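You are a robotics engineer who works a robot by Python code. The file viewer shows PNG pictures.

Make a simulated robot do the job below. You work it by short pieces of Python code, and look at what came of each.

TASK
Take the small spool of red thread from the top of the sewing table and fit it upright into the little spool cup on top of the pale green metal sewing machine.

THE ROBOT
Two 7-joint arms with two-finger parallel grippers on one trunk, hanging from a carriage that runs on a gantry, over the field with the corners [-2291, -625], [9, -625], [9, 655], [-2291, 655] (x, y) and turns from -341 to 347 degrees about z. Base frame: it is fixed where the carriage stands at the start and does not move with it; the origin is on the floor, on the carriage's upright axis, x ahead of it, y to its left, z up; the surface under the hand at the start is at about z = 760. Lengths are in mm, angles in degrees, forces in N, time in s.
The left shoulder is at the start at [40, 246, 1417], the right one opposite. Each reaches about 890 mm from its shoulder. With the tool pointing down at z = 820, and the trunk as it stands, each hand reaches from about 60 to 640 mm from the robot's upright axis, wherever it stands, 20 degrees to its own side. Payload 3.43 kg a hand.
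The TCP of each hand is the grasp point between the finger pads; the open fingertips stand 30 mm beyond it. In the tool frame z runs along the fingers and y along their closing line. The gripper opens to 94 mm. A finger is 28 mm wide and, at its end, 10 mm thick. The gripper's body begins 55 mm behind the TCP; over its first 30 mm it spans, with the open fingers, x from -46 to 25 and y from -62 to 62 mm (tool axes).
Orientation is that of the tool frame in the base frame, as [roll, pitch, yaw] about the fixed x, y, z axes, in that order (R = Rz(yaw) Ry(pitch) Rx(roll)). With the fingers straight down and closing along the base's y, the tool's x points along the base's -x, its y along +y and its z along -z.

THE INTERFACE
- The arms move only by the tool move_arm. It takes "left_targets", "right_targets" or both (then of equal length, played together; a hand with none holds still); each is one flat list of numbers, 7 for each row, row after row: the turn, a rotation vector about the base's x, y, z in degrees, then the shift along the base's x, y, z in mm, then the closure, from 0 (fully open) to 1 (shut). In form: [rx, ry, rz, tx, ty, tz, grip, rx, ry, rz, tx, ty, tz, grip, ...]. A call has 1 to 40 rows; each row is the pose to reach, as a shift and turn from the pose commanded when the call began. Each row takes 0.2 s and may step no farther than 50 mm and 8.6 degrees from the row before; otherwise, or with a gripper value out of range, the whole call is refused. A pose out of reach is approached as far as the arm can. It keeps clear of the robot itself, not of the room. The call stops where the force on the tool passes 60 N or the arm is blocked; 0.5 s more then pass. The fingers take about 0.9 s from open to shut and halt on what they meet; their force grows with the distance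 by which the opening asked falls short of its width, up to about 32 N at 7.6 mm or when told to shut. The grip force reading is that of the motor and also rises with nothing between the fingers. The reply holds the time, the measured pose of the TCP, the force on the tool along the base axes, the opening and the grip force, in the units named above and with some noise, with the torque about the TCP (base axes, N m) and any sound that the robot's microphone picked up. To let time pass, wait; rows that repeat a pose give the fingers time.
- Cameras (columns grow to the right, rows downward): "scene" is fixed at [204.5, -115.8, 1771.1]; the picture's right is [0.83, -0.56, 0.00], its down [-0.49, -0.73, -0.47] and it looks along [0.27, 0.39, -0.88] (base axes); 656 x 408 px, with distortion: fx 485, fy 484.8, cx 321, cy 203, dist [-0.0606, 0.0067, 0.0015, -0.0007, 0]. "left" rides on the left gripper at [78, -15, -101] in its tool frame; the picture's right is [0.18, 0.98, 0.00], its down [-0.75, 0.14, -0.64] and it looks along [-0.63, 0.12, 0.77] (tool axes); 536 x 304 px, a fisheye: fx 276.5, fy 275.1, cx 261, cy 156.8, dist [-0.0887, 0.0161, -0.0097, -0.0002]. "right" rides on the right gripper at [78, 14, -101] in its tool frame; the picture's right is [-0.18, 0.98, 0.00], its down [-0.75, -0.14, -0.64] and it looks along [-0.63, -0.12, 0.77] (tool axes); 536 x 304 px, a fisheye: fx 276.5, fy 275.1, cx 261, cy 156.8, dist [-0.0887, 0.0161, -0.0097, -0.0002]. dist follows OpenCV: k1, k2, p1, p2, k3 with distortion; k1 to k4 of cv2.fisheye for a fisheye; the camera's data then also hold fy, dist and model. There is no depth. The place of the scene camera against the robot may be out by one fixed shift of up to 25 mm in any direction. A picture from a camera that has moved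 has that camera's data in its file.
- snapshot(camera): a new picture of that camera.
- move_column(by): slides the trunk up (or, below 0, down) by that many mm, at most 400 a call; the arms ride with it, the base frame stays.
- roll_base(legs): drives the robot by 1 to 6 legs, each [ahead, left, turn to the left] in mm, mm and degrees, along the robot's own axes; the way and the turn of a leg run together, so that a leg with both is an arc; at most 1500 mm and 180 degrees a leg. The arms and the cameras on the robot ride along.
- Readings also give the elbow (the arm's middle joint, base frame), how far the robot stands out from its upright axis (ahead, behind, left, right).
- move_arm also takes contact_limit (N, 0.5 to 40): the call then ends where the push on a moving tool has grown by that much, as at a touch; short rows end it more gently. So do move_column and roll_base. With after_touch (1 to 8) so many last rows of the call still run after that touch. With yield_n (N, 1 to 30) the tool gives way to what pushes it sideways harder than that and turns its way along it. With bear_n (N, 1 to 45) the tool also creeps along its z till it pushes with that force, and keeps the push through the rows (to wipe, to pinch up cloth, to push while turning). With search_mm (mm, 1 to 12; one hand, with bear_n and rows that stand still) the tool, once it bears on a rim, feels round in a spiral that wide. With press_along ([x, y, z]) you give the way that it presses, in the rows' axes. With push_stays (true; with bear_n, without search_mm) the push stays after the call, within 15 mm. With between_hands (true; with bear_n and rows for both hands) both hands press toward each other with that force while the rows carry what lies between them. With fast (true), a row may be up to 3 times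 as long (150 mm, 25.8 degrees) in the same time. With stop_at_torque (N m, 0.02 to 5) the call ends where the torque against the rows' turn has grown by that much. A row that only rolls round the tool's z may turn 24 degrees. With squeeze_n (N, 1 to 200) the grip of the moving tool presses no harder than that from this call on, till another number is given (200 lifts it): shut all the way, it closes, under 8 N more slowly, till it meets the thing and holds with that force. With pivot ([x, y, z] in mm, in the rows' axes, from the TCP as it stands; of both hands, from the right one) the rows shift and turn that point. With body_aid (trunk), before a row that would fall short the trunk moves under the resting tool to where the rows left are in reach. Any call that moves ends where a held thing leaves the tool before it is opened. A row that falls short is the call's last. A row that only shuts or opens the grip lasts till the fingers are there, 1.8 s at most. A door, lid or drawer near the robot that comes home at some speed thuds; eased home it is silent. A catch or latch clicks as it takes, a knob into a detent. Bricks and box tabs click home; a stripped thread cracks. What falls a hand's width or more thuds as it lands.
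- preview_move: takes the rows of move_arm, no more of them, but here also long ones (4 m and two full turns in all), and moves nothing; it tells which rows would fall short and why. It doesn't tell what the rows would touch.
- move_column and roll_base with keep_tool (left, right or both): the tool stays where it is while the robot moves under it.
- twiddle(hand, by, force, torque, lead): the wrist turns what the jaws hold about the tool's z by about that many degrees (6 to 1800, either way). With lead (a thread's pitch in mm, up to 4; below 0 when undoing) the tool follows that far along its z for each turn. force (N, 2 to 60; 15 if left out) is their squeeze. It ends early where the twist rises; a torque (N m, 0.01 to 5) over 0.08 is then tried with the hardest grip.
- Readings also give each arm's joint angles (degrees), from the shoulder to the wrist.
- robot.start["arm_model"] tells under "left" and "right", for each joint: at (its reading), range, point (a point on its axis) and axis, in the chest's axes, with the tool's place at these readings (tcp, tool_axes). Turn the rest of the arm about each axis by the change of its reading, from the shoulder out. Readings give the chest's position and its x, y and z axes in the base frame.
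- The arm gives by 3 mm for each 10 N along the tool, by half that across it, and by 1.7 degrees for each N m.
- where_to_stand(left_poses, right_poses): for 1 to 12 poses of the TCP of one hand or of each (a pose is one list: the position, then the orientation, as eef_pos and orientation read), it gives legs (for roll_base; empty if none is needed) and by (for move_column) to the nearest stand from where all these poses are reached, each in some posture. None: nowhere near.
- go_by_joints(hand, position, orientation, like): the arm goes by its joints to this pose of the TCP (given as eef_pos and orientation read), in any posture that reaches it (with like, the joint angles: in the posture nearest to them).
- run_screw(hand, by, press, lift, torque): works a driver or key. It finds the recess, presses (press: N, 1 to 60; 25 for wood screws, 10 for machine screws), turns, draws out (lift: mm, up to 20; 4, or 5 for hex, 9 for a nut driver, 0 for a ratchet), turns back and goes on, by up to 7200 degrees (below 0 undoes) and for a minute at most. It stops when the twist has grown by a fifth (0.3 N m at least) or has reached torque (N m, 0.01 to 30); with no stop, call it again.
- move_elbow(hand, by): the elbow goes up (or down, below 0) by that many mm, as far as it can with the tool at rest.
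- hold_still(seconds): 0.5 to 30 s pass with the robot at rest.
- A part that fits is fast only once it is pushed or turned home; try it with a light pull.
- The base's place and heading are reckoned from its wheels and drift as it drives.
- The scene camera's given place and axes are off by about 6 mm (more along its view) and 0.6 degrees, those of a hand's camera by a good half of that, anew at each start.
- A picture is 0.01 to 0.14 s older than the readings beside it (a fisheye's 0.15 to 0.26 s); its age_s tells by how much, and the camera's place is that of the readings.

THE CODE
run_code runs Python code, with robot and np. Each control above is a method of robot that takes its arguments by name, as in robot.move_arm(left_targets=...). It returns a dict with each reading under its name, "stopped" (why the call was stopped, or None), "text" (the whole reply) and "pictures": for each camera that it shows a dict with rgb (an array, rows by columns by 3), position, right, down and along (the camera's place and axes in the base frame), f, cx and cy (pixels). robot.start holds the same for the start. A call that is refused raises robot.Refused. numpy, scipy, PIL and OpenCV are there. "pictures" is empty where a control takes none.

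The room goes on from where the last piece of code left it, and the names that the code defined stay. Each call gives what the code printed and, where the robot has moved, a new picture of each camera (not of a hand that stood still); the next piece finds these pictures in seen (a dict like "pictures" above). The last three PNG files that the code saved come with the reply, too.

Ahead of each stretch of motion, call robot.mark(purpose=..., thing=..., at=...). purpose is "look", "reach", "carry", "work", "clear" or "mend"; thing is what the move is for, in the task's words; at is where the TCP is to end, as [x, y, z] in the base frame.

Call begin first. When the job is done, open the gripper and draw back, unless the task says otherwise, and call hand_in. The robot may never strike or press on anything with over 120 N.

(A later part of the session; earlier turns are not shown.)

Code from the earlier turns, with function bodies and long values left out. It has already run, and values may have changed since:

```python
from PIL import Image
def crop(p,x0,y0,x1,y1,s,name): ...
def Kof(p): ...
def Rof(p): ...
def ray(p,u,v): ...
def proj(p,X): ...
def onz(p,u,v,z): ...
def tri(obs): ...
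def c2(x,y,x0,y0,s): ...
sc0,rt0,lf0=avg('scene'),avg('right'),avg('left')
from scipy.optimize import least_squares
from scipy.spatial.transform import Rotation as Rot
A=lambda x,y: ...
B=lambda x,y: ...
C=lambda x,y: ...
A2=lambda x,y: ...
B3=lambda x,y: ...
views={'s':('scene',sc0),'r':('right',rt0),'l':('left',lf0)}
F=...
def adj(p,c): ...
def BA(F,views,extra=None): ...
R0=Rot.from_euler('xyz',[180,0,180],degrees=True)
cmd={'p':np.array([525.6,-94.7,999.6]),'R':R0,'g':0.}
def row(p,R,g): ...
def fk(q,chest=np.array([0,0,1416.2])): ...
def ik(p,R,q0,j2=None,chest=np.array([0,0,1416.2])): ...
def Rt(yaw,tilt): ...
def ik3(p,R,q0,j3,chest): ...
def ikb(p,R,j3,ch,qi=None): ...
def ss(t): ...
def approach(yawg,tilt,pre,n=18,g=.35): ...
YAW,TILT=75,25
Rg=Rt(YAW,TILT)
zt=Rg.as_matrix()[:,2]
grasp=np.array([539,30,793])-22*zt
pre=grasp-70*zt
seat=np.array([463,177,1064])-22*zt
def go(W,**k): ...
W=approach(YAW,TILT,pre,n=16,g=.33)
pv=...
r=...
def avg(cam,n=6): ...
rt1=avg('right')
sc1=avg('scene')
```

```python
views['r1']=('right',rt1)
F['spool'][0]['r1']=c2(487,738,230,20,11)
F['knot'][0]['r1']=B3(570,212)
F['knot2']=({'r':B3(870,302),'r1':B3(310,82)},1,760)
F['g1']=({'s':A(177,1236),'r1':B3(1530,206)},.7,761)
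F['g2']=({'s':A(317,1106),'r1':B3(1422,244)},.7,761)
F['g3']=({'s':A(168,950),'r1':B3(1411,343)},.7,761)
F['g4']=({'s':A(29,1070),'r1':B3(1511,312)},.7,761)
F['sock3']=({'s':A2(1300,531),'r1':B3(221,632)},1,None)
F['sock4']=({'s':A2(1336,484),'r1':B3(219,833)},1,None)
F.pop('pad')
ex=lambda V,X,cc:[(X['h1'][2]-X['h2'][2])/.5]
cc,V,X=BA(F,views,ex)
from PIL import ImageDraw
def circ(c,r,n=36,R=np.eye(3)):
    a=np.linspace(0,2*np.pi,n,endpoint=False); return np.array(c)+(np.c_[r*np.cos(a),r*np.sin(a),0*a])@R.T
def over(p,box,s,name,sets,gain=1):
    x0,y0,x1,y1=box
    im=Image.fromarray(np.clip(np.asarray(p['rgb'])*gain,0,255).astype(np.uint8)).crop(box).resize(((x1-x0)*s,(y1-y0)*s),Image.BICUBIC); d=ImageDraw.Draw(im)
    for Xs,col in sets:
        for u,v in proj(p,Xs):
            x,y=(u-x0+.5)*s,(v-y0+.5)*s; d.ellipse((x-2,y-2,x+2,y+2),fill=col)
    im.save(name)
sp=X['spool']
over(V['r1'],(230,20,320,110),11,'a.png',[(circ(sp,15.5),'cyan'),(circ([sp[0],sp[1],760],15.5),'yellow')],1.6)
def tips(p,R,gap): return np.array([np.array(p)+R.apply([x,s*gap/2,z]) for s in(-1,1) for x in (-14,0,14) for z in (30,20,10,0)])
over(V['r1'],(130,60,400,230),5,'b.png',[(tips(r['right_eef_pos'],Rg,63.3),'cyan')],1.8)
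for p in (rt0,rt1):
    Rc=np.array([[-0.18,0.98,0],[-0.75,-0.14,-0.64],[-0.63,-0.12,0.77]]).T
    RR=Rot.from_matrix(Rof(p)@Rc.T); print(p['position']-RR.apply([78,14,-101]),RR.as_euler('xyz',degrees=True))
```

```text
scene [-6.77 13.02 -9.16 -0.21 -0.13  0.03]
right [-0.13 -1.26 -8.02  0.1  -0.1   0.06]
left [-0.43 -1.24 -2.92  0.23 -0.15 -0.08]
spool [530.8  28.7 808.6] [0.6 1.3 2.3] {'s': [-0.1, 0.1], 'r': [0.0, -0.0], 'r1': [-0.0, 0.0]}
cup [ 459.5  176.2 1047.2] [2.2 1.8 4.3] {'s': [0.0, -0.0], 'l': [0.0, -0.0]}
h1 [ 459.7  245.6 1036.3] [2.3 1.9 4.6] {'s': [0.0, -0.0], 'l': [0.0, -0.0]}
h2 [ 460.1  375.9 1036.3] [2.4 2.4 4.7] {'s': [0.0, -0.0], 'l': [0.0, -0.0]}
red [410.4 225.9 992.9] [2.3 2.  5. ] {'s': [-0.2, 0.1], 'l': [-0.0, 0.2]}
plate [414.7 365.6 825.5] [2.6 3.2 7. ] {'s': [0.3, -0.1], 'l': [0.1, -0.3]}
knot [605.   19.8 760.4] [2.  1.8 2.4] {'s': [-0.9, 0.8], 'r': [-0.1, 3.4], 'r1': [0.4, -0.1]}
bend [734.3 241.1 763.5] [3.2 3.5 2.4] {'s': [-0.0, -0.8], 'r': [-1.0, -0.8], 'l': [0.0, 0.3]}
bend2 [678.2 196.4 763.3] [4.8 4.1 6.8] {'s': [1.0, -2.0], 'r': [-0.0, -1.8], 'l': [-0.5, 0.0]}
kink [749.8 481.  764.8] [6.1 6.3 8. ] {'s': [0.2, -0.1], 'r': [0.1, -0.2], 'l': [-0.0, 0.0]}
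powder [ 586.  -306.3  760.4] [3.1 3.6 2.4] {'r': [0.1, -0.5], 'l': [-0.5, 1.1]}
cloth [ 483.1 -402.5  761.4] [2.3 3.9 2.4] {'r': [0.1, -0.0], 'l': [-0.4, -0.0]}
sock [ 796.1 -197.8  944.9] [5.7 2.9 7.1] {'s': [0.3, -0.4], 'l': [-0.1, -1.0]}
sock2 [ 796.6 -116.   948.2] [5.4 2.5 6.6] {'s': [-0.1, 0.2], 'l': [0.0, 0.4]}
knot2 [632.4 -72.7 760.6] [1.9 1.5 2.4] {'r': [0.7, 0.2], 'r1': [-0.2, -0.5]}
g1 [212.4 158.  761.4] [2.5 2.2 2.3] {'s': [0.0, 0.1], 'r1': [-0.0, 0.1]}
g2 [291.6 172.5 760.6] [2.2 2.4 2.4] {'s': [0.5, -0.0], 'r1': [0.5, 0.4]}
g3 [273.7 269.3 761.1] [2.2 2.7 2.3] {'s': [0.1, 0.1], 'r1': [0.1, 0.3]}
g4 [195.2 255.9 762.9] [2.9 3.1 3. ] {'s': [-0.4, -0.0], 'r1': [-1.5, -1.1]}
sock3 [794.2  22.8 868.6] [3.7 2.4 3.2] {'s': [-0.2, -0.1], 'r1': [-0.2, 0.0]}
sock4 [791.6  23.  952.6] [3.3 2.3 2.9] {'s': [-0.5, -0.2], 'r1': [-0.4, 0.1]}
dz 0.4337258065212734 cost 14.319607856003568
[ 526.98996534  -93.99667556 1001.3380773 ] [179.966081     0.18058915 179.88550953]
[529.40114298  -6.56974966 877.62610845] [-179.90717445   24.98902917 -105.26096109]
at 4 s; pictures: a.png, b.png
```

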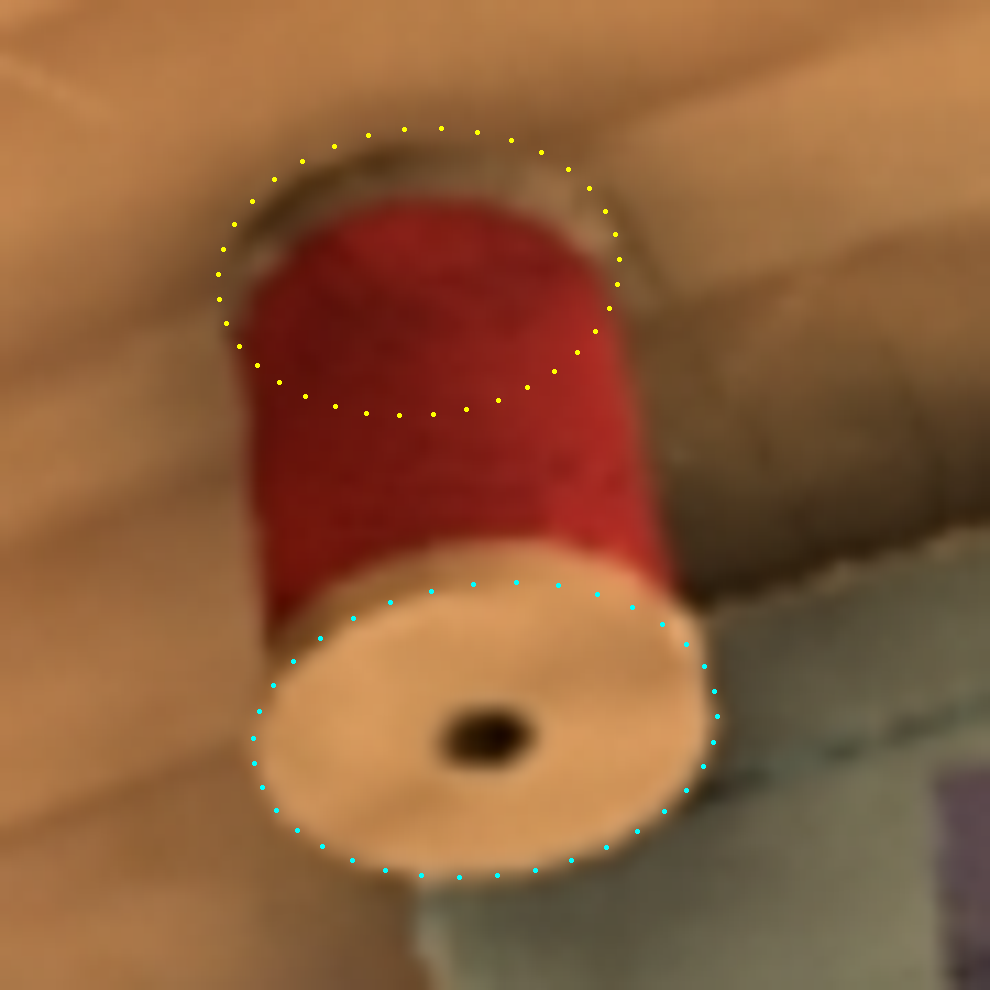

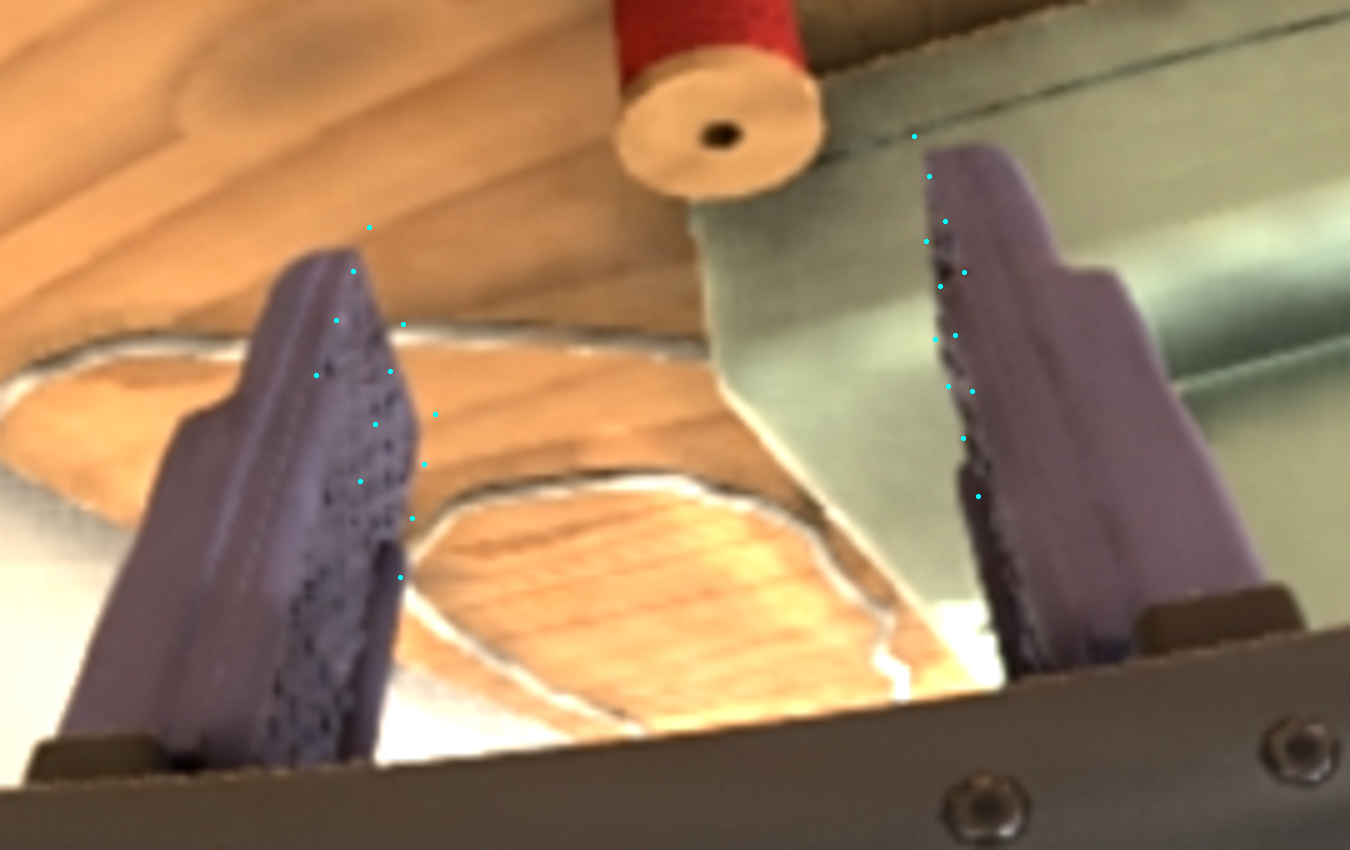

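```python
D=lambda x,y:c2(x,y,130,60,5)
p1=np.array([529.3,-7.2,876.2]); p0=np.array([525.9,-94.5,1000])
def ex(V,X,cc):
    r=[(X['h1'][2]-X['h2'][2])/.5]
    for v,p,R,pts in (('r1',p1,Rg,[([14,-31.6,29],D(356,247)),([14,31.6,29],D(923,150)),([-14,-31.6,29],D(417,420))]),
                      ('r',p0,R0,[([14,-47,29],B3(532,342)),([14,47,29],B3(1025,260)),([-14,-47,29],B3(575,445))])):
        for t,uv in pts: r+=list((proj(V[v],p+R.apply(t))[0]-uv)/2)
    return r
cc,V,X=BA(F,views,ex); print(np.round(ex(V,X,cc),1))
sp=X['spool']
print('spool top in tool',Rg.inv().apply(sp-p1))
over(V['r1'],(230,20,320,110),11,'a.png',[(circ(sp,15.5),'cyan'),(circ([sp[0],sp[1],760],15.5),'yellow')],1.6)
over(V['r1'],(130,60,400,230),5,'b.png',[(tips(p1,Rg,63.3),'cyan')],1.8)
cu=X['cup']
over(V['s'],(330,175,380,225),18,'c.png',[(circ(cu,17),'cyan'),(circ(cu,21),'cyan'),(circ(cu-[0,0,14],17),'yellow'),(circ(cu-[0,0,14],21),'red')],1.3)
```

```text
scene [-5.97 13.19 -7.22 -0.23 -0.21 -0.02]
right [ 0.33 -1.56 -6.61  0.24 -0.04  0.01]
left [-0.44 -1.92 -2.2   0.29 -0.11 -0.11]
spool [530.4  29.1 807.9] [0.5 1.1 1.3] {'s': [-0.0, 0.1], 'r': [0.1, -0.1], 'r1': [-0.1, 0.0]}
cup [ 459.2  176.3 1046.2] [2.  1.8 4. ] {'s': [0.0, -0.0], 'l': [0.0, -0.0]}
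h1 [ 459.3  245.8 1035.1] [2.1 1.8 4.4] {'s': [0.0, 0.0], 'l': [0.0, -0.0]}
h2 [ 459.6  376.  1035.1] [2.3 2.4 4.5] {'s': [0.0, -0.1], 'l': [-0.0, -0.0]}
red [410.1 226.  991.9] [2.1 1.9 4.9] {'s': [-0.2, 0.1], 'l': [-0.0, 0.3]}
plate [414.1 365.7 824.4] [2.4 3.1 6.9] {'s': [0.3, -0.1], 'l': [0.1, -0.3]}
knot [604.5  20.5 759.4] [1.9 1.7 1.7] {'s': [-1.0, 0.8], 'r': [-0.1, 3.3], 'r1': [0.4, -0.2]}
bend [733.3 241.5 762.5] [3.1 3.3 1.8] {'s': [-0.0, -0.8], 'r': [-0.9, -0.7], 'l': [0.0, 0.2]}
bend2 [677.4 196.9 762.2] [4.7 4.  6.6] {'s': [1.1, -2.0], 'r': [-0.0, -1.8], 'l': [-0.5, 0.0]}
kink [748.6 481.4 763.6] [6.  6.1 7.8] {'s': [0.2, -0.1], 'r': [0.1, -0.2], 'l': [0.0, 0.0]}
powder [ 585.9 -305.1  759.4] [3.1 3.5 1.8] {'r': [0.0, -0.5], 'l': [-0.4, 1.2]}
cloth [ 483.4 -401.4  760.4] [2.2 3.6 1.8] {'r': [0.1, -0.1], 'l': [-0.3, 0.1]}
sock [ 795.4 -196.6  944.1] [5.7 2.8 6.8] {'s': [0.3, -0.4], 'l': [-0.1, -1.0]}
sock2 [ 795.8 -115.   947.3] [5.3 2.4 6.3] {'s': [-0.1, 0.2], 'l': [0.0, 0.4]}
knot2 [632.  -71.7 759.6] [1.8 1.4 1.8] {'r': [0.9, 0.2], 'r1': [-0.2, -0.6]}
g1 [212.2 158.1 760.4] [2.3 2.1 1.6] {'s': [0.0, 0.1], 'r1': [-0.0, 0.1]}
g2 [291.3 172.6 759.6] [2.1 2.3 1.7] {'s': [0.5, -0.0], 'r1': [0.5, 0.4]}
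g3 [273.4 269.2 760. ] [2.1 2.6 1.7] {'s': [0.2, 0.2], 'r1': [0.2, 0.4]}
g4 [194.9 255.9 761.8] [2.7 2.9 2.4] {'s': [-0.4, -0.0], 'r1': [-1.4, -1.0]}
sock3 [793.3  23.9 867.4] [3.7 2.2 2.3] {'s': [-0.4, -0.1], 'r1': [-0.3, 0.0]}
sock4 [790.8  24.3 951.3] [3.3 2.2 2.1] {'s': [-0.7, -0.3], 'r1': [-0.5, 0.1]}
dz -0.5515624031458356 cost 17.403554488917777
[ 0.   0.8 -0.5 -0.3 -0.1  1.4  1.2  0.3 -0.3 -1.  -0.   0.5  0.8]
spool top in tool [-3.17599835  8.34277862 76.8138684 ]
at 4 s; pictures: a.png, b.png, c.png
```

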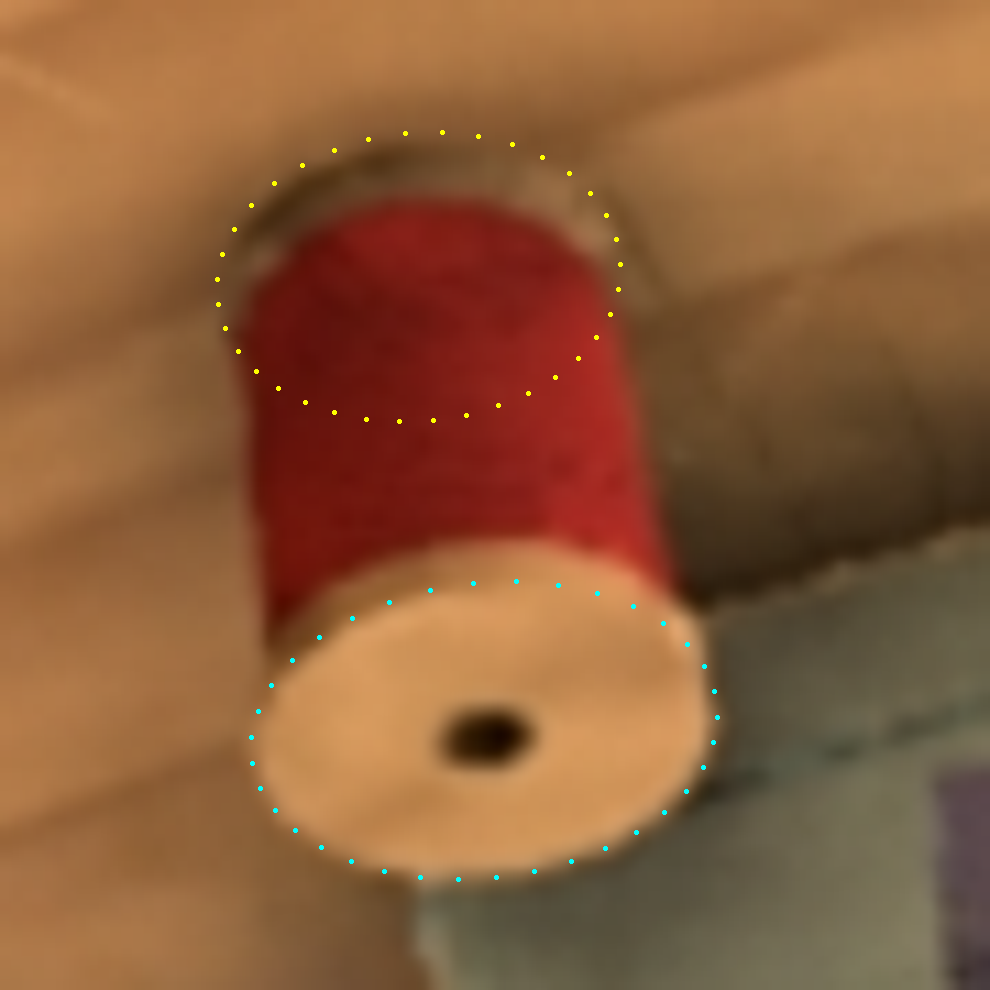

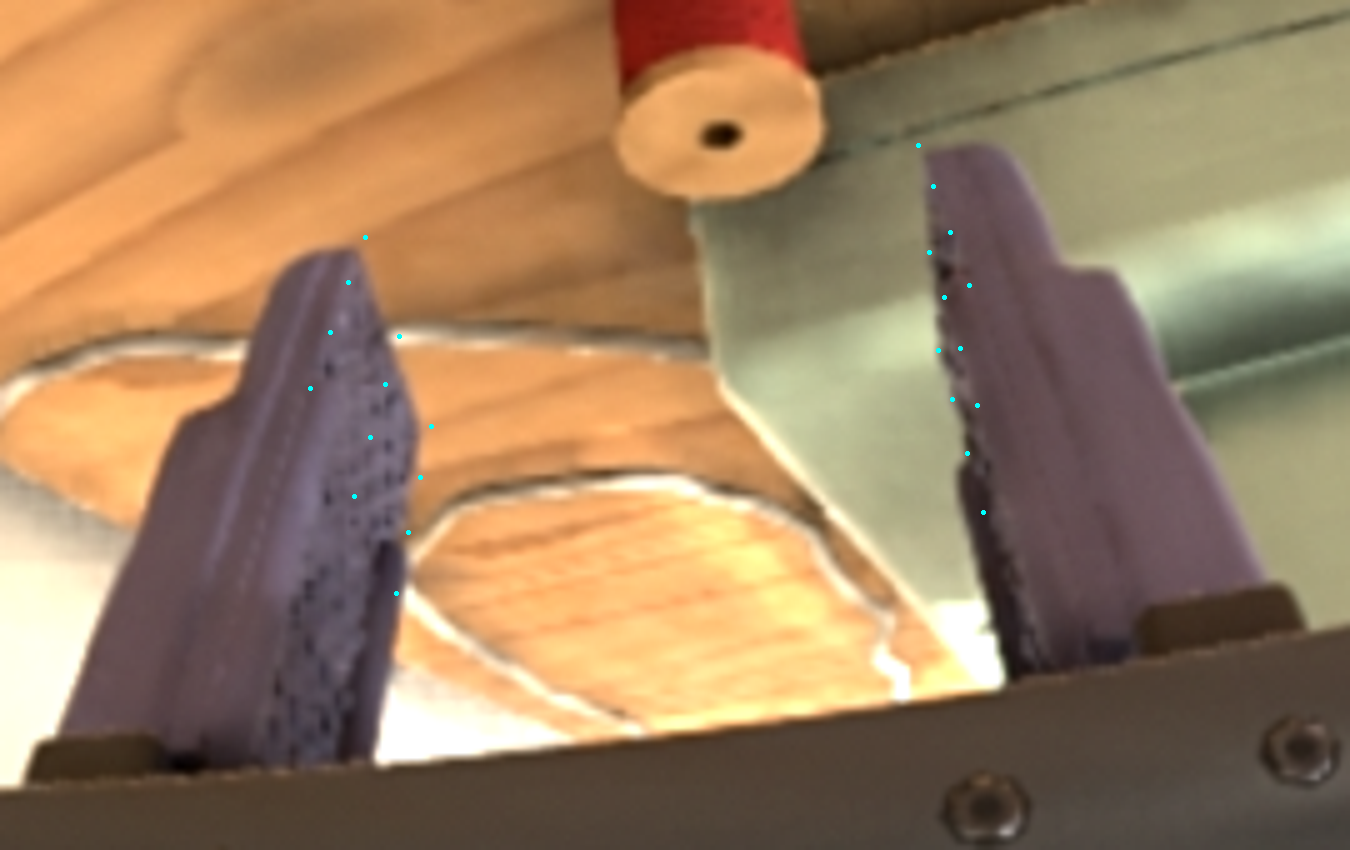

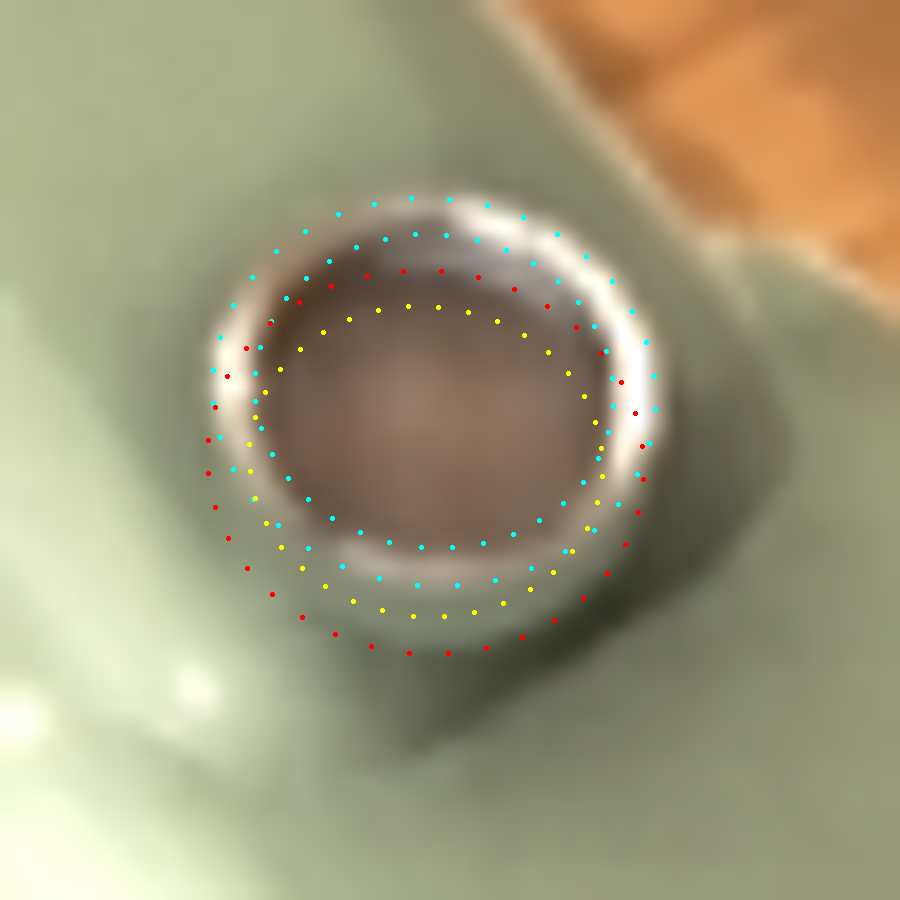

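```python
grasp=cmd['p']+Rg.apply([1.0,8.3,66.9])
robot.mark(purpose='reach',thing='small spool of red thread',at=[float(v) for v in grasp])
a=cmd['p'].copy()
W=[(a+Rg.apply([1.0*ss(i/6),8.3*ss(i/4),66.9*ss(i/6)]),Rg,.33+.12*ss(i/6)) for i in range(1,7)]+[(grasp,Rg,.6),(grasp,Rg,1.)]
r=go(W)
rt2=avg('right')
crop(rt2,150,70,370,230,6,'a.png')
```

```text
t: 6.3
right_eef_pos: [528.9, 21.7, 814.9]
right_orientation: [-179.8, 24.9, -105.0]
right_force: [0.0, 0.3, -0.1]
right_mean force: [0.02, 0.0, -0.01]
right_torque: [-0.01, -0.03, 0.0]
right_finger_gap: 29.4
right_finger_force: 31.7
right_joint angles: [25.6, -9.2, -12.1, 43.9, -32.5, -53.6, -31.2]
right_elbow: [211.8, -184.2, 1128.4]
right joints allow a turn about the tool's z of: [20.0, -260.0]
trunk travel left (down, up): [-570.0, 211.0]
robot x, y, heading: [0.3, -0.2, 0.1]
stands out: [575.0, 94.0, 575.0, 312.0]
chest position: [-0.8, 0.1, 1416.2]
chest axes: [[1.0, 0.0, 0.0], [0.0, 1.0, 0.0], [0.0, 0.0, 1.0]]
cmd [528.   21.  815.3]
right [[485.3, -84.2, 875.2], [485.3, -84.2, 875.2], [485.3, -84.2, 875.2]] None
at 6 s; pictures: scene, right, a.png
```

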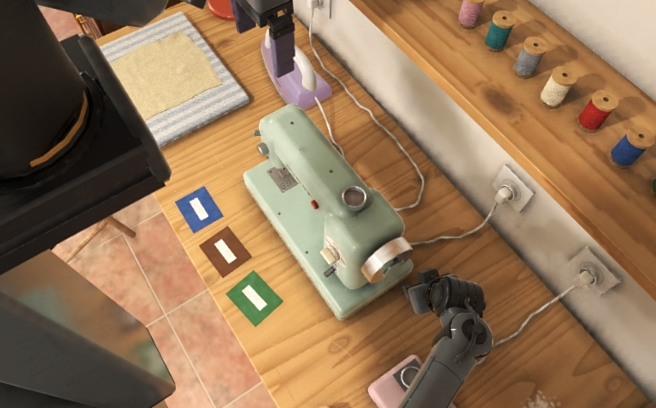

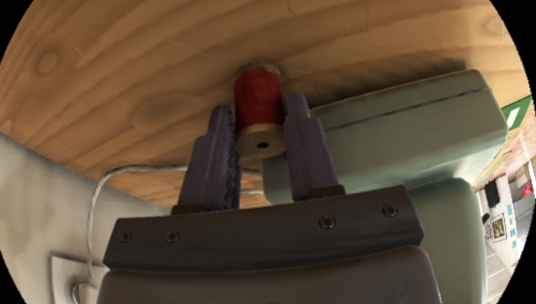

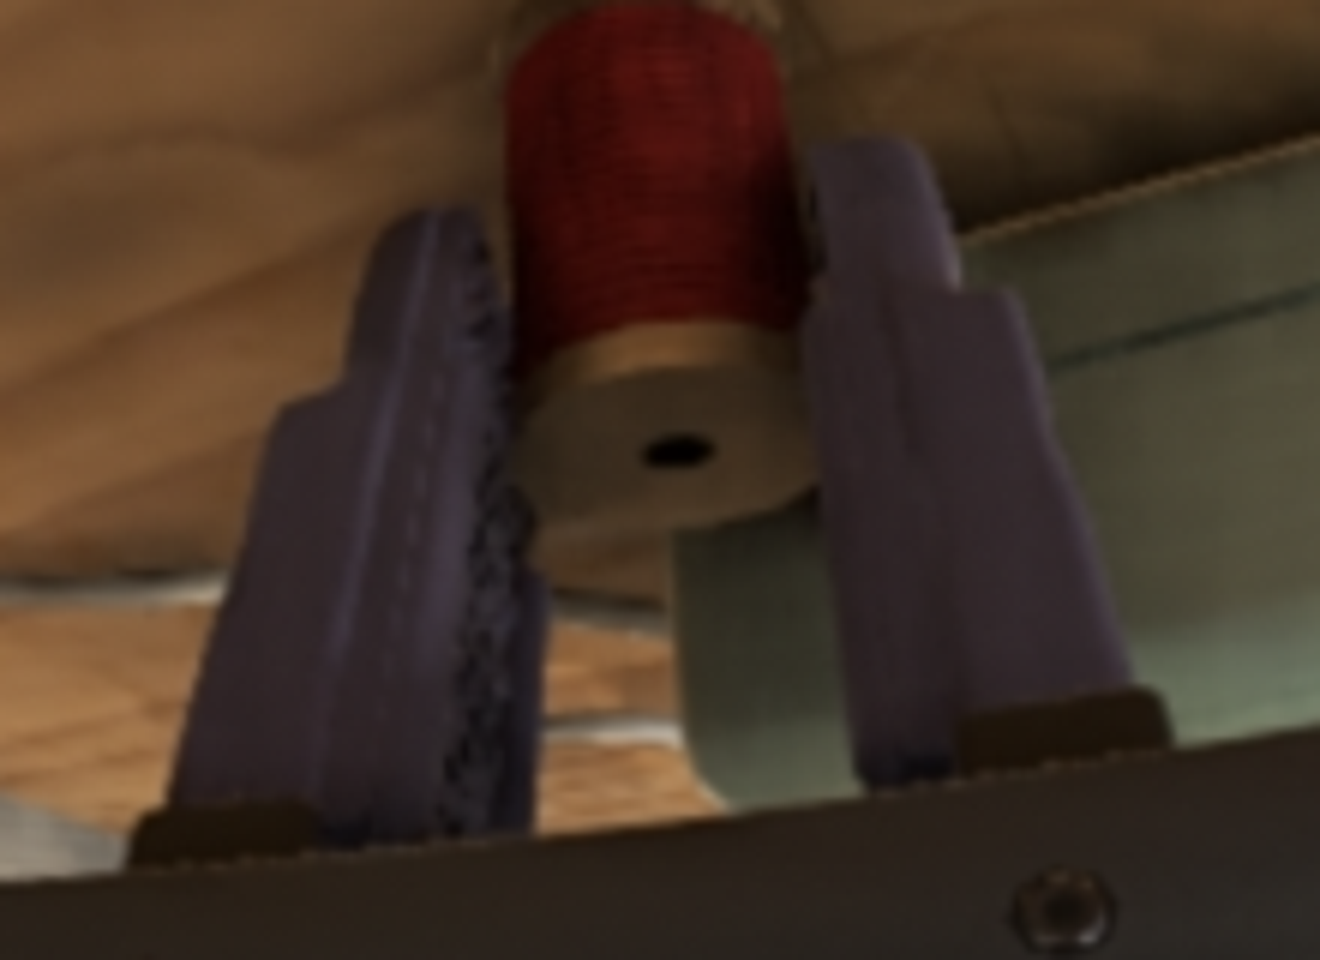

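```python
from scipy.interpolate import CubicSpline
def spline(pts,n):
    pts=np.array(pts,float); d=np.r_[0,np.cumsum(np.linalg.norm(np.diff(pts,axis=0),axis=1))]
    cs=CubicSpline(d,pts,bc_type='natural'); return [cs(d[-1]*ss(i/n)) for i in range(1,n+1)]
path=spline([cmd['p'],(525,8,862),(512,-12,970),(495,-8,1080),(476,55,1146),(462,115,1154),(456,156,1143)],18)
W=[(p,Rg,1.) for p in path]
print(np.round(path))
pv=robot.preview_move(right_targets=sum([row(*w) for w in W+[((456.7,168.1,1108),Rg,1),((456.7,168.1,1086),Rg,1)]],[]))['text']; print(pv)
if pv.startswith('every'):
    robot.mark(purpose='carry',thing='small spool of red thread',at=[456.7,168.1,1089.])
    r=go(W)
    rt3,lf3,sc3=avg('right'),avg('left'),avg('scene')
    crop(rt3,180,0,340,170,6,'a.png'); crop(lf3,50,0,230,150,6,'b.png'); crop(sc3,300,130,460,290,6,'c.png')
```

```text
[[ 5.280e+02  2.000e+01  8.190e+02]
 [ 5.270e+02  1.700e+01  8.310e+02]
 [ 5.260e+02  1.200e+01  8.490e+02]
 [ 5.240e+02  5.000e+00  8.720e+02]
 [ 5.210e+02 -1.000e+00  9.000e+02]
 [ 5.170e+02 -6.000e+00  9.330e+02]
 [ 5.120e+02 -1.200e+01  9.680e+02]
 [ 5.070e+02 -1.600e+01  1.007e+03]
 [ 5.010e+02 -1.600e+01  1.046e+03]
 [ 4.950e+02 -7.000e+00  1.082e+03]
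 [ 4.870e+02  1.300e+01  1.115e+03]
 [ 4.800e+02  4.000e+01  1.138e+03]
 [ 4.720e+02  7.100e+01  1.151e+03]
 [ 4.650e+02  9.900e+01  1.155e+03]
 [ 4.610e+02  1.230e+02  1.153e+03]
 [ 4.580e+02  1.410e+02  1.148e+03]
 [ 4.570e+02  1.520e+02  1.144e+03]
 [ 4.560e+02  1.560e+02  1.143e+03]]
every row is in reach
t: 11.9
right_eef_pos: [455.9, 157.5, 1142.8]
right_orientation: [-179.8, 24.9, -105.0]
right_force: [-0.5, -0.9, -1.1]
right_torque: [0.0, 0.02, 0.01]
right_finger_gap: 29.4
right_finger_force: 31.7
right_joint angles: [80.2, 2.6, -83.1, 86.1, -70.5, -12.8, 93.2]
right_elbow: [377.0, -232.1, 1362.8]
right joints allow a turn about the tool's z of: [80.0, -310.0]
trunk travel left (down, up): [-570.0, 211.0]
robot x, y, heading: [0.3, -0.2, 0.1]
stands out: [502.0, 94.0, 575.0, 310.0]
chest position: [-0.9, 0.2, 1415.7]
chest axes: [[1.0, 0.0, -0.0001], [0.0, 1.0, 0.0001], [0.0001, -0.0001, 1.0]]
cmd [ 456.  156. 1143.]
right [[413.1, 52.8, 1201.5], [413.1, 52.8, 1201.5], [413.1, 52.8, 1201.5]] None
left [[330.9, 331.6, 1405.2], [330.9, 331.6, 1405.2], [330.9, 331.6, 1405.2]] None
scene [[204.5, -115.8, 1771.1], [204.5, -115.8, 1771.1], [204.5, -115.8, 1771.1]] None
at 12 s; pictures: scene, right, a.png, b.png, c.png
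```

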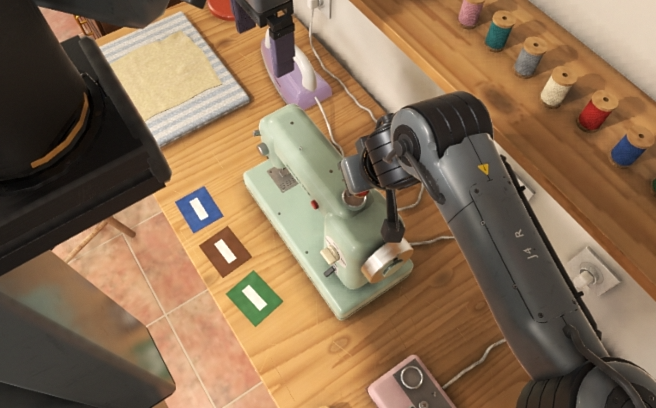

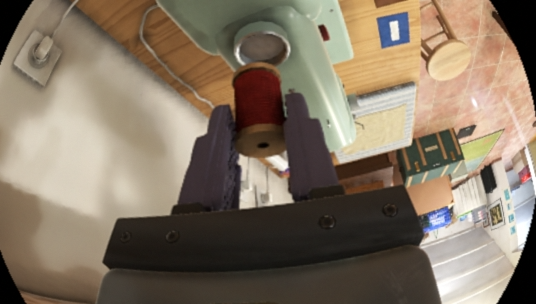

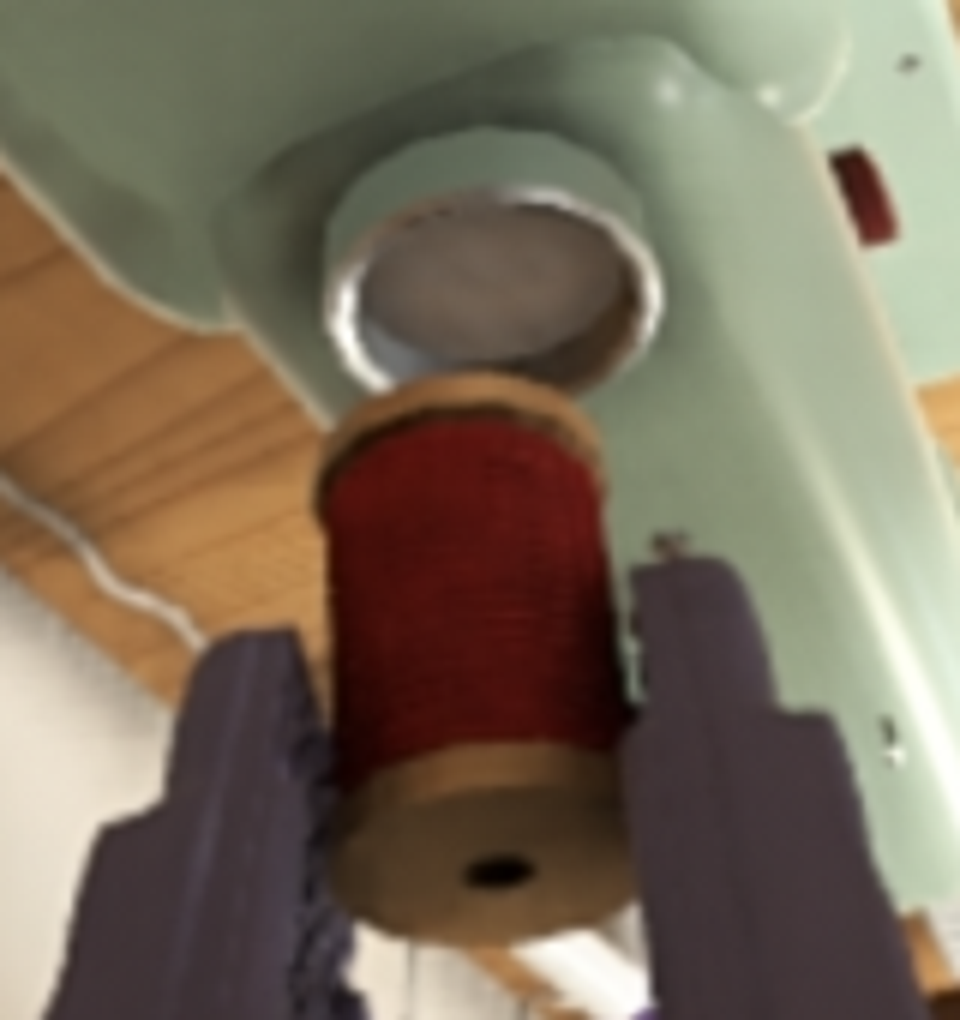

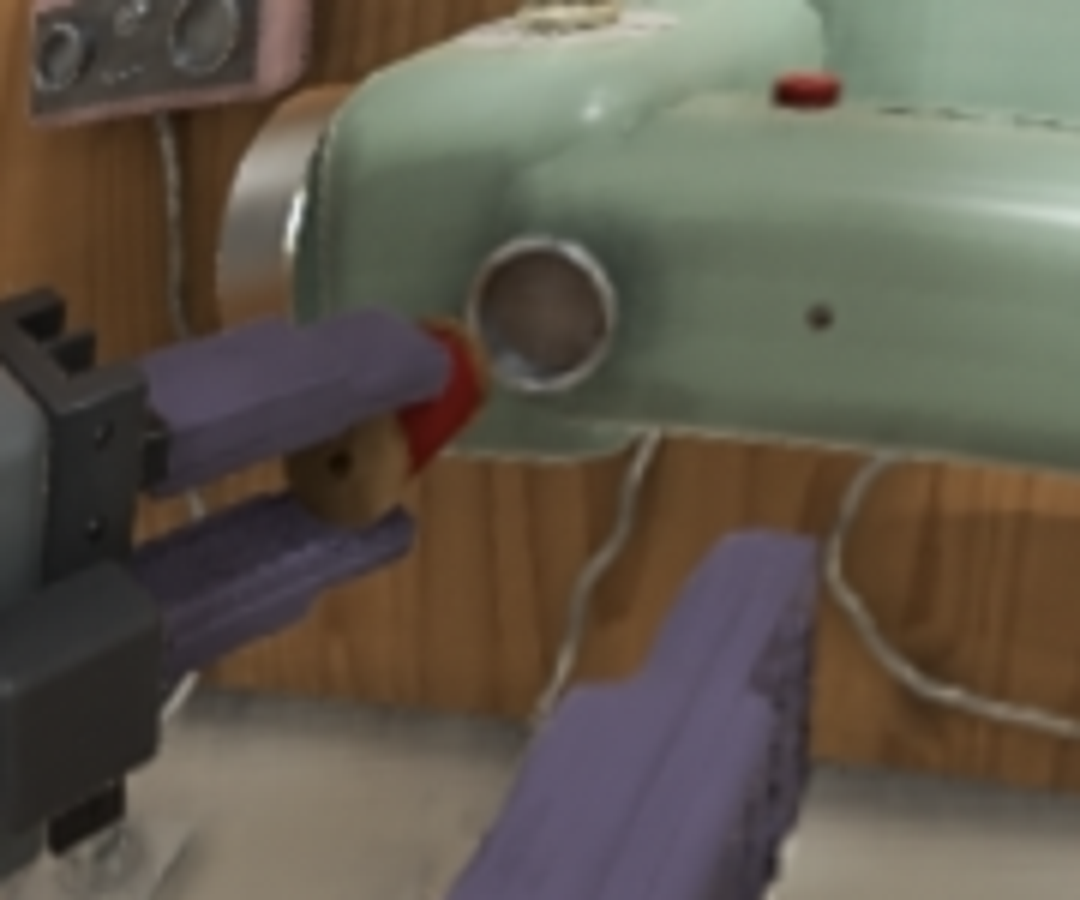

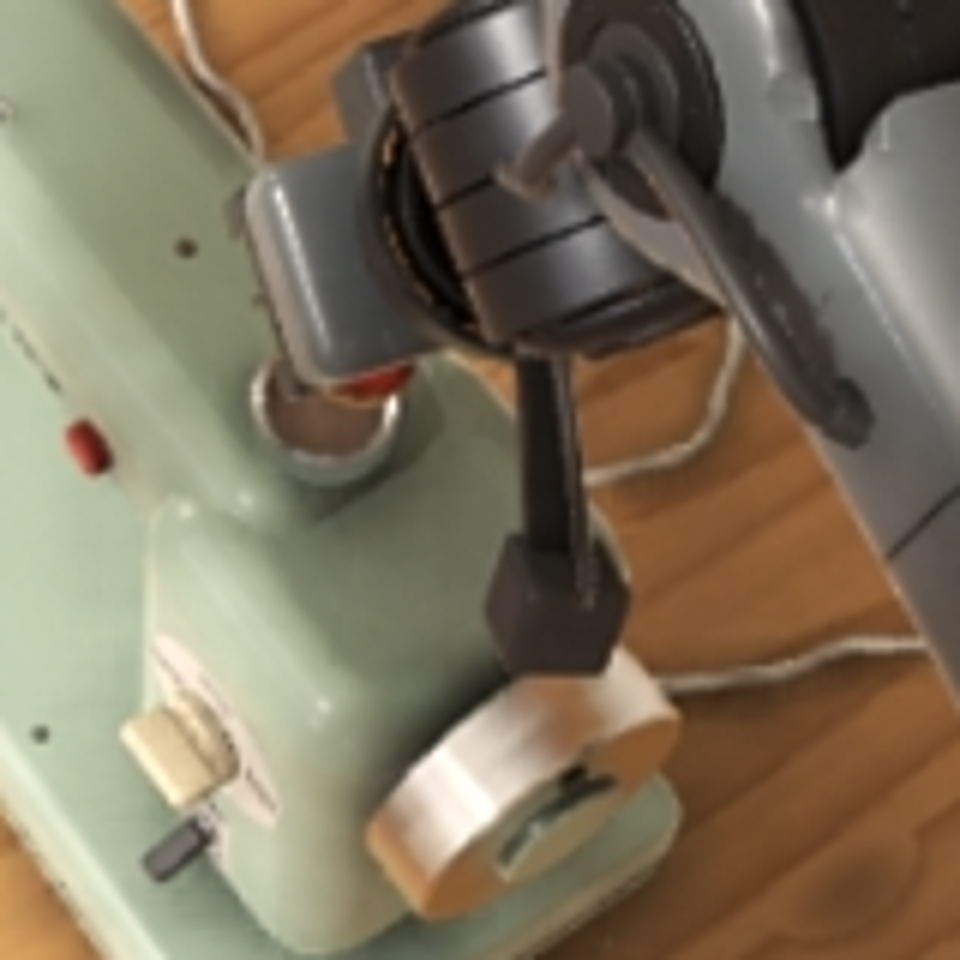

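```python
E=lambda x,y:c2(x,y,180,0,6); G=lambda x,y:c2(x,y,50,0,6)
views['r3']=('right',rt3); views['l3']=('left',lf3)
v3=adj(rt3,cc['right'])
rim=[E(326,310),E(335,345),E(362,385),E(664,295),E(655,258),E(650,335),E(615,378),E(490,188),E(560,192),E(420,198)]
Q=np.array([onz(v3,*u,1046) for u in rim])
s=least_squares(lambda x:np.hypot(Q[:,0]-x[0],Q[:,1]-x[1])-x[2],[459,176,21]); print(s.x,s.fun.round(2))
F['cup'][0]['r3']=tuple(proj(v3,[s.x[0],s.x[1],1046])[0])
F['red'][0]['r3']=E(864,197)
F['h1'][0]['r3']=E(671,546)
F['h3']=({'s':A(296,668),'r3':E(909,63)},.3,None)
F['held']=({'r3':E(498,872),'l3':G(340,461)},.3,None)
cc,V,X=BA(F,views,ex)
cu,hd=X['cup'],X['held']
print('cup-held',cu-hd, 'held in tool',Rg.inv().apply(hd-[456.2,157,1142.7]))
sets=[(circ(cu,17.5),'cyan'),(circ(cu,21),'cyan'),(circ(cu-[0,0,12],17.5),'lime'),(circ(hd,15.5),'yellow'),(circ(hd-[0,0,47],15.5),'magenta')]
over(V['r3'],(215,10,315,165),8,'a.png',sets,1.2)
over(V['l3'],(85,30,165,100),13,'b.png',sets,1.6)
```

```text
[457.57684504 180.85801176  21.2151008 ] [ 0.07 -0.23  0.22  0.34  0.31 -0.28 -0.19 -0.5  -0.11  0.37]
scene [-14.11  10.44  -9.32  -0.36   0.15  -0.15]
right [ 0.25 -1.32 -6.96  0.29  0.01  0.05]
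left [-0.15 -4.23 -4.54  0.1  -0.07 -0.15]
spool [530.5  29.8 807.2] [0.5 0.9 1.1] {'s': [0.1, 0.1], 'r': [0.1, -0.1], 'r1': [-0.1, 0.0]}
cup [ 456.3  177.6 1049.7] [0.7 1.2 1.5] {'s': [-0.0, -0.1], 'l': [-0.0, 0.1], 'r3': [0.0, -0.0]}
h1 [ 456.2  246.5 1039. ] [0.7 1.5 1.4] {'s': [-0.1, -0.0], 'l': [-0.0, -0.0], 'r3': [-0.0, 0.0]}
h2 [ 456.3  375.8 1039. ] [1.  2.2 1.5] {'s': [0.1, -0.0], 'l': [0.0, -0.0]}
red [407.6 226.6 994.7] [0.8 1.6 2. ] {'s': [-0.1, 0.2], 'l': [0.0, 0.2], 'r3': [-0.0, 0.1]}
plate [412.5 365.7 826.3] [2.  3.  6.2] {'s': [0.2, -0.1], 'l': [0.1, -0.3]}
knot [604.6  20.8 759.2] [1.9 1.7 1.7] {'s': [-1.0, 0.9], 'r': [-0.2, 3.4], 'r1': [0.5, 0.0]}
bend [733.5 242.2 762.4] [3.1 3.3 1.7] {'s': [-0.1, -0.6], 'r': [-1.1, -0.7], 'l': [0.2, 0.3]}
bend2 [677.  197.2 762.8] [4.6 3.9 6.5] {'s': [1.0, -1.8], 'r': [-0.0, -1.8], 'l': [-0.5, 0.1]}
kink [748.4 482.1 764. ] [5.9 6.  7.8] {'s': [0.2, -0.1], 'r': [0.1, -0.3], 'l': [-0.0, 0.1]}
powder [ 585.6 -305.   759.3] [3.  3.3 1.7] {'r': [-0.0, -0.5], 'l': [-0.3, 1.2]}
cloth [ 483.1 -401.3  760.3] [2.1 3.4 1.7] {'r': [0.1, -0.1], 'l': [-0.2, 0.1]}
sock [ 795.8 -196.5  945.8] [5.5 2.7 6.5] {'s': [0.2, -0.2], 'l': [-0.1, -0.5]}
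sock2 [ 795.6 -114.5  949.3] [5.2 2.5 6.1] {'s': [-0.2, 0.4], 'l': [0.1, 0.8]}
knot2 [632.  -71.8 759.4] [1.7 1.3 1.7] {'r': [0.6, 0.3], 'r1': [-0.1, -0.5]}
g1 [210.8 158.7 760.2] [1.8 1.6 1.5] {'s': [0.0, 0.1], 'r1': [-0.0, 0.1]}
g2 [290.2 173.2 759.4] [1.9 1.9 1.7] {'s': [0.5, -0.0], 'r1': [0.5, 0.4]}
g3 [272.3 269.9 759.9] [1.8 2.1 1.6] {'s': [0.2, 0.1], 'r1': [0.2, 0.4]}
g4 [193.6 256.5 761.7] [2.4 2.3 2.4] {'s': [-0.4, -0.0], 'r1': [-1.4, -1.1]}
sock3 [795.1  24.8 866.9] [3.4 2.1 2.2] {'s': [-0.3, -0.1], 'r1': [-0.2, 0.0]}
sock4 [792.5  25.3 951.2] [2.8 2.1 2. ] {'s': [-0.4, -0.2], 'r1': [-0.3, 0.1]}
h3 [378.9 325.9 827.2] [1.  3.1 4.3] {'s': [0.0, -0.0], 'r3': [0.0, -0.0]}
held [ 458.1  165.9 1134.5] [0.7 1.4 1.1] {'r3': [-0.0, 0.0], 'l3': [0.0, -0.1]}
dz -0.7207800524832797 cost 18.97946795469992
cup-held [ -1.86646067  11.69857292 -84.77903546] held in tool [-4.7536803   0.4365925  11.30999521]
at 12 s; pictures: a.png, b.png
```

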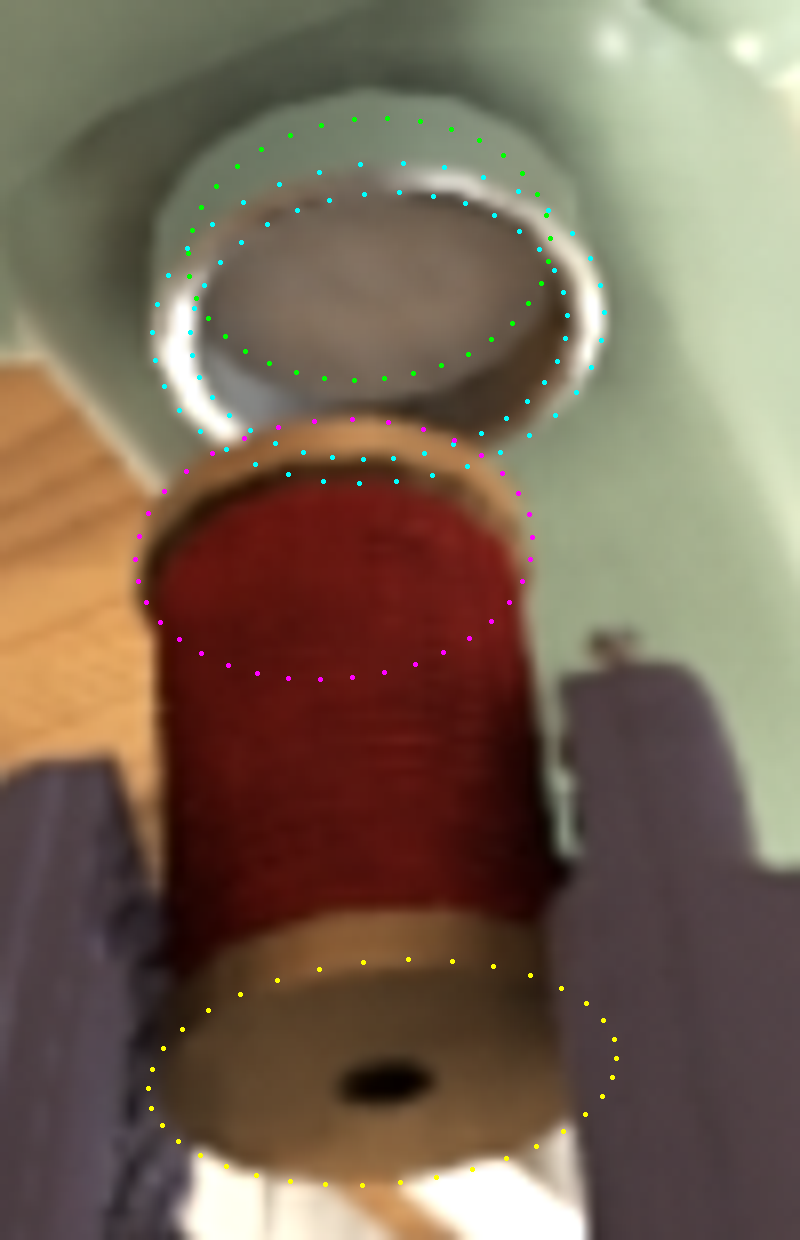

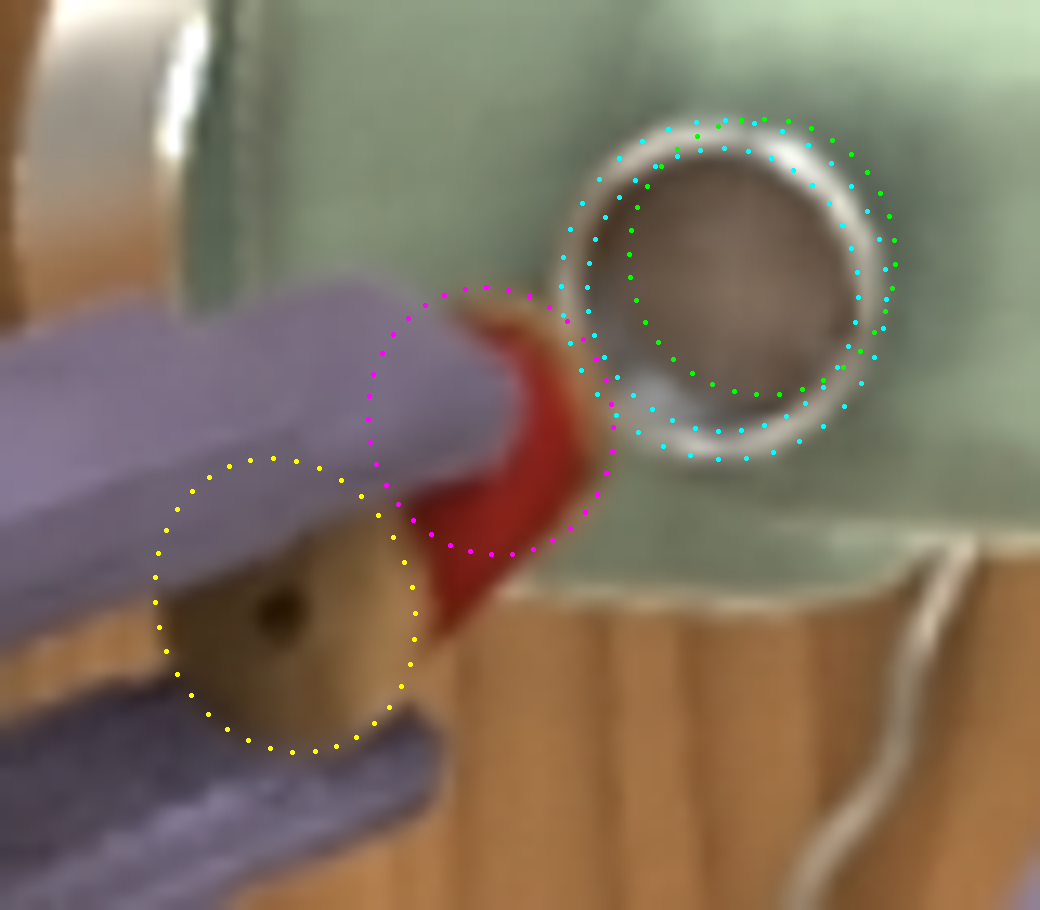

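```python
a=cmd['p'].copy()
robot.mark(purpose='carry',thing='small spool of red thread',at=[float(v) for v in a+[-1.9,11.7,-46.5]])
r=go([(a+[-1.9*ss(i/4),11.7*ss(i/4),-33.5*ss(i/5)],Rg,1.) for i in range(1,6)])
rt4,lf4=avg('right'),avg('left')
v4,l4=adj(rt4,cc['right']),adj(lf4,cc['left'])
hc=Rof(V['r3']).T@(hd-V['r3']['position']); h4=v4['position']+Rof(v4)@hc
print(cu-h4)
sets=[(circ(cu,17.5),'cyan'),(circ(cu,21),'cyan'),(circ(h4,15.5),'yellow'),([h4,X['h1'],X['h3']],'yellow'),(circ(h4-[0,0,47],15.5),'magenta')]
over(v4,(205,35,315,165),9,'a.png',sets,1.2)
over(l4,(95,25,165,90),14,'b.png',sets,1.6)
```

```text
t: 13.1
right_eef_pos: [453.9, 168.5, 1109.5]
right_orientation: [-179.8, 24.9, -105.0]
right_force: [-0.5, 0.2, -0.9]
right_torque: [0.02, 0.01, -0.03]
right_finger_gap: 29.4
right_finger_force: 31.9
right_joint angles: [77.4, 0.8, -85.4, 82.9, -67.2, -14.7, 90.7]
right_elbow: [370.1, -219.2, 1345.1]
right joints allow a turn about the tool's z of: [90.0, -310.0]
trunk travel left (down, up): [-570.0, 211.0]
robot x, y, heading: [0.3, -0.2, 0.1]
stands out: [501.0, 94.0, 575.0, 306.0]
chest position: [-0.8, 0.1, 1415.7]
chest axes: [[1.0, 0.0, 0.0], [0.0, 1.0, 0.0], [0.0, 0.0, 1.0]]
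cmd [ 454.1  167.7 1109.5]
right [[412.4, 62.6, 1168.9], [412.4, 62.6, 1168.9], [412.4, 62.6, 1168.9]] None
left [[330.9, 331.5, 1405.2], [330.9, 331.5, 1405.2], [330.9, 331.5, 1405.2]] None
[ -1.12935655   1.84831578 -52.22266041]
at 13 s; pictures: scene, right, a.png, b.png
```

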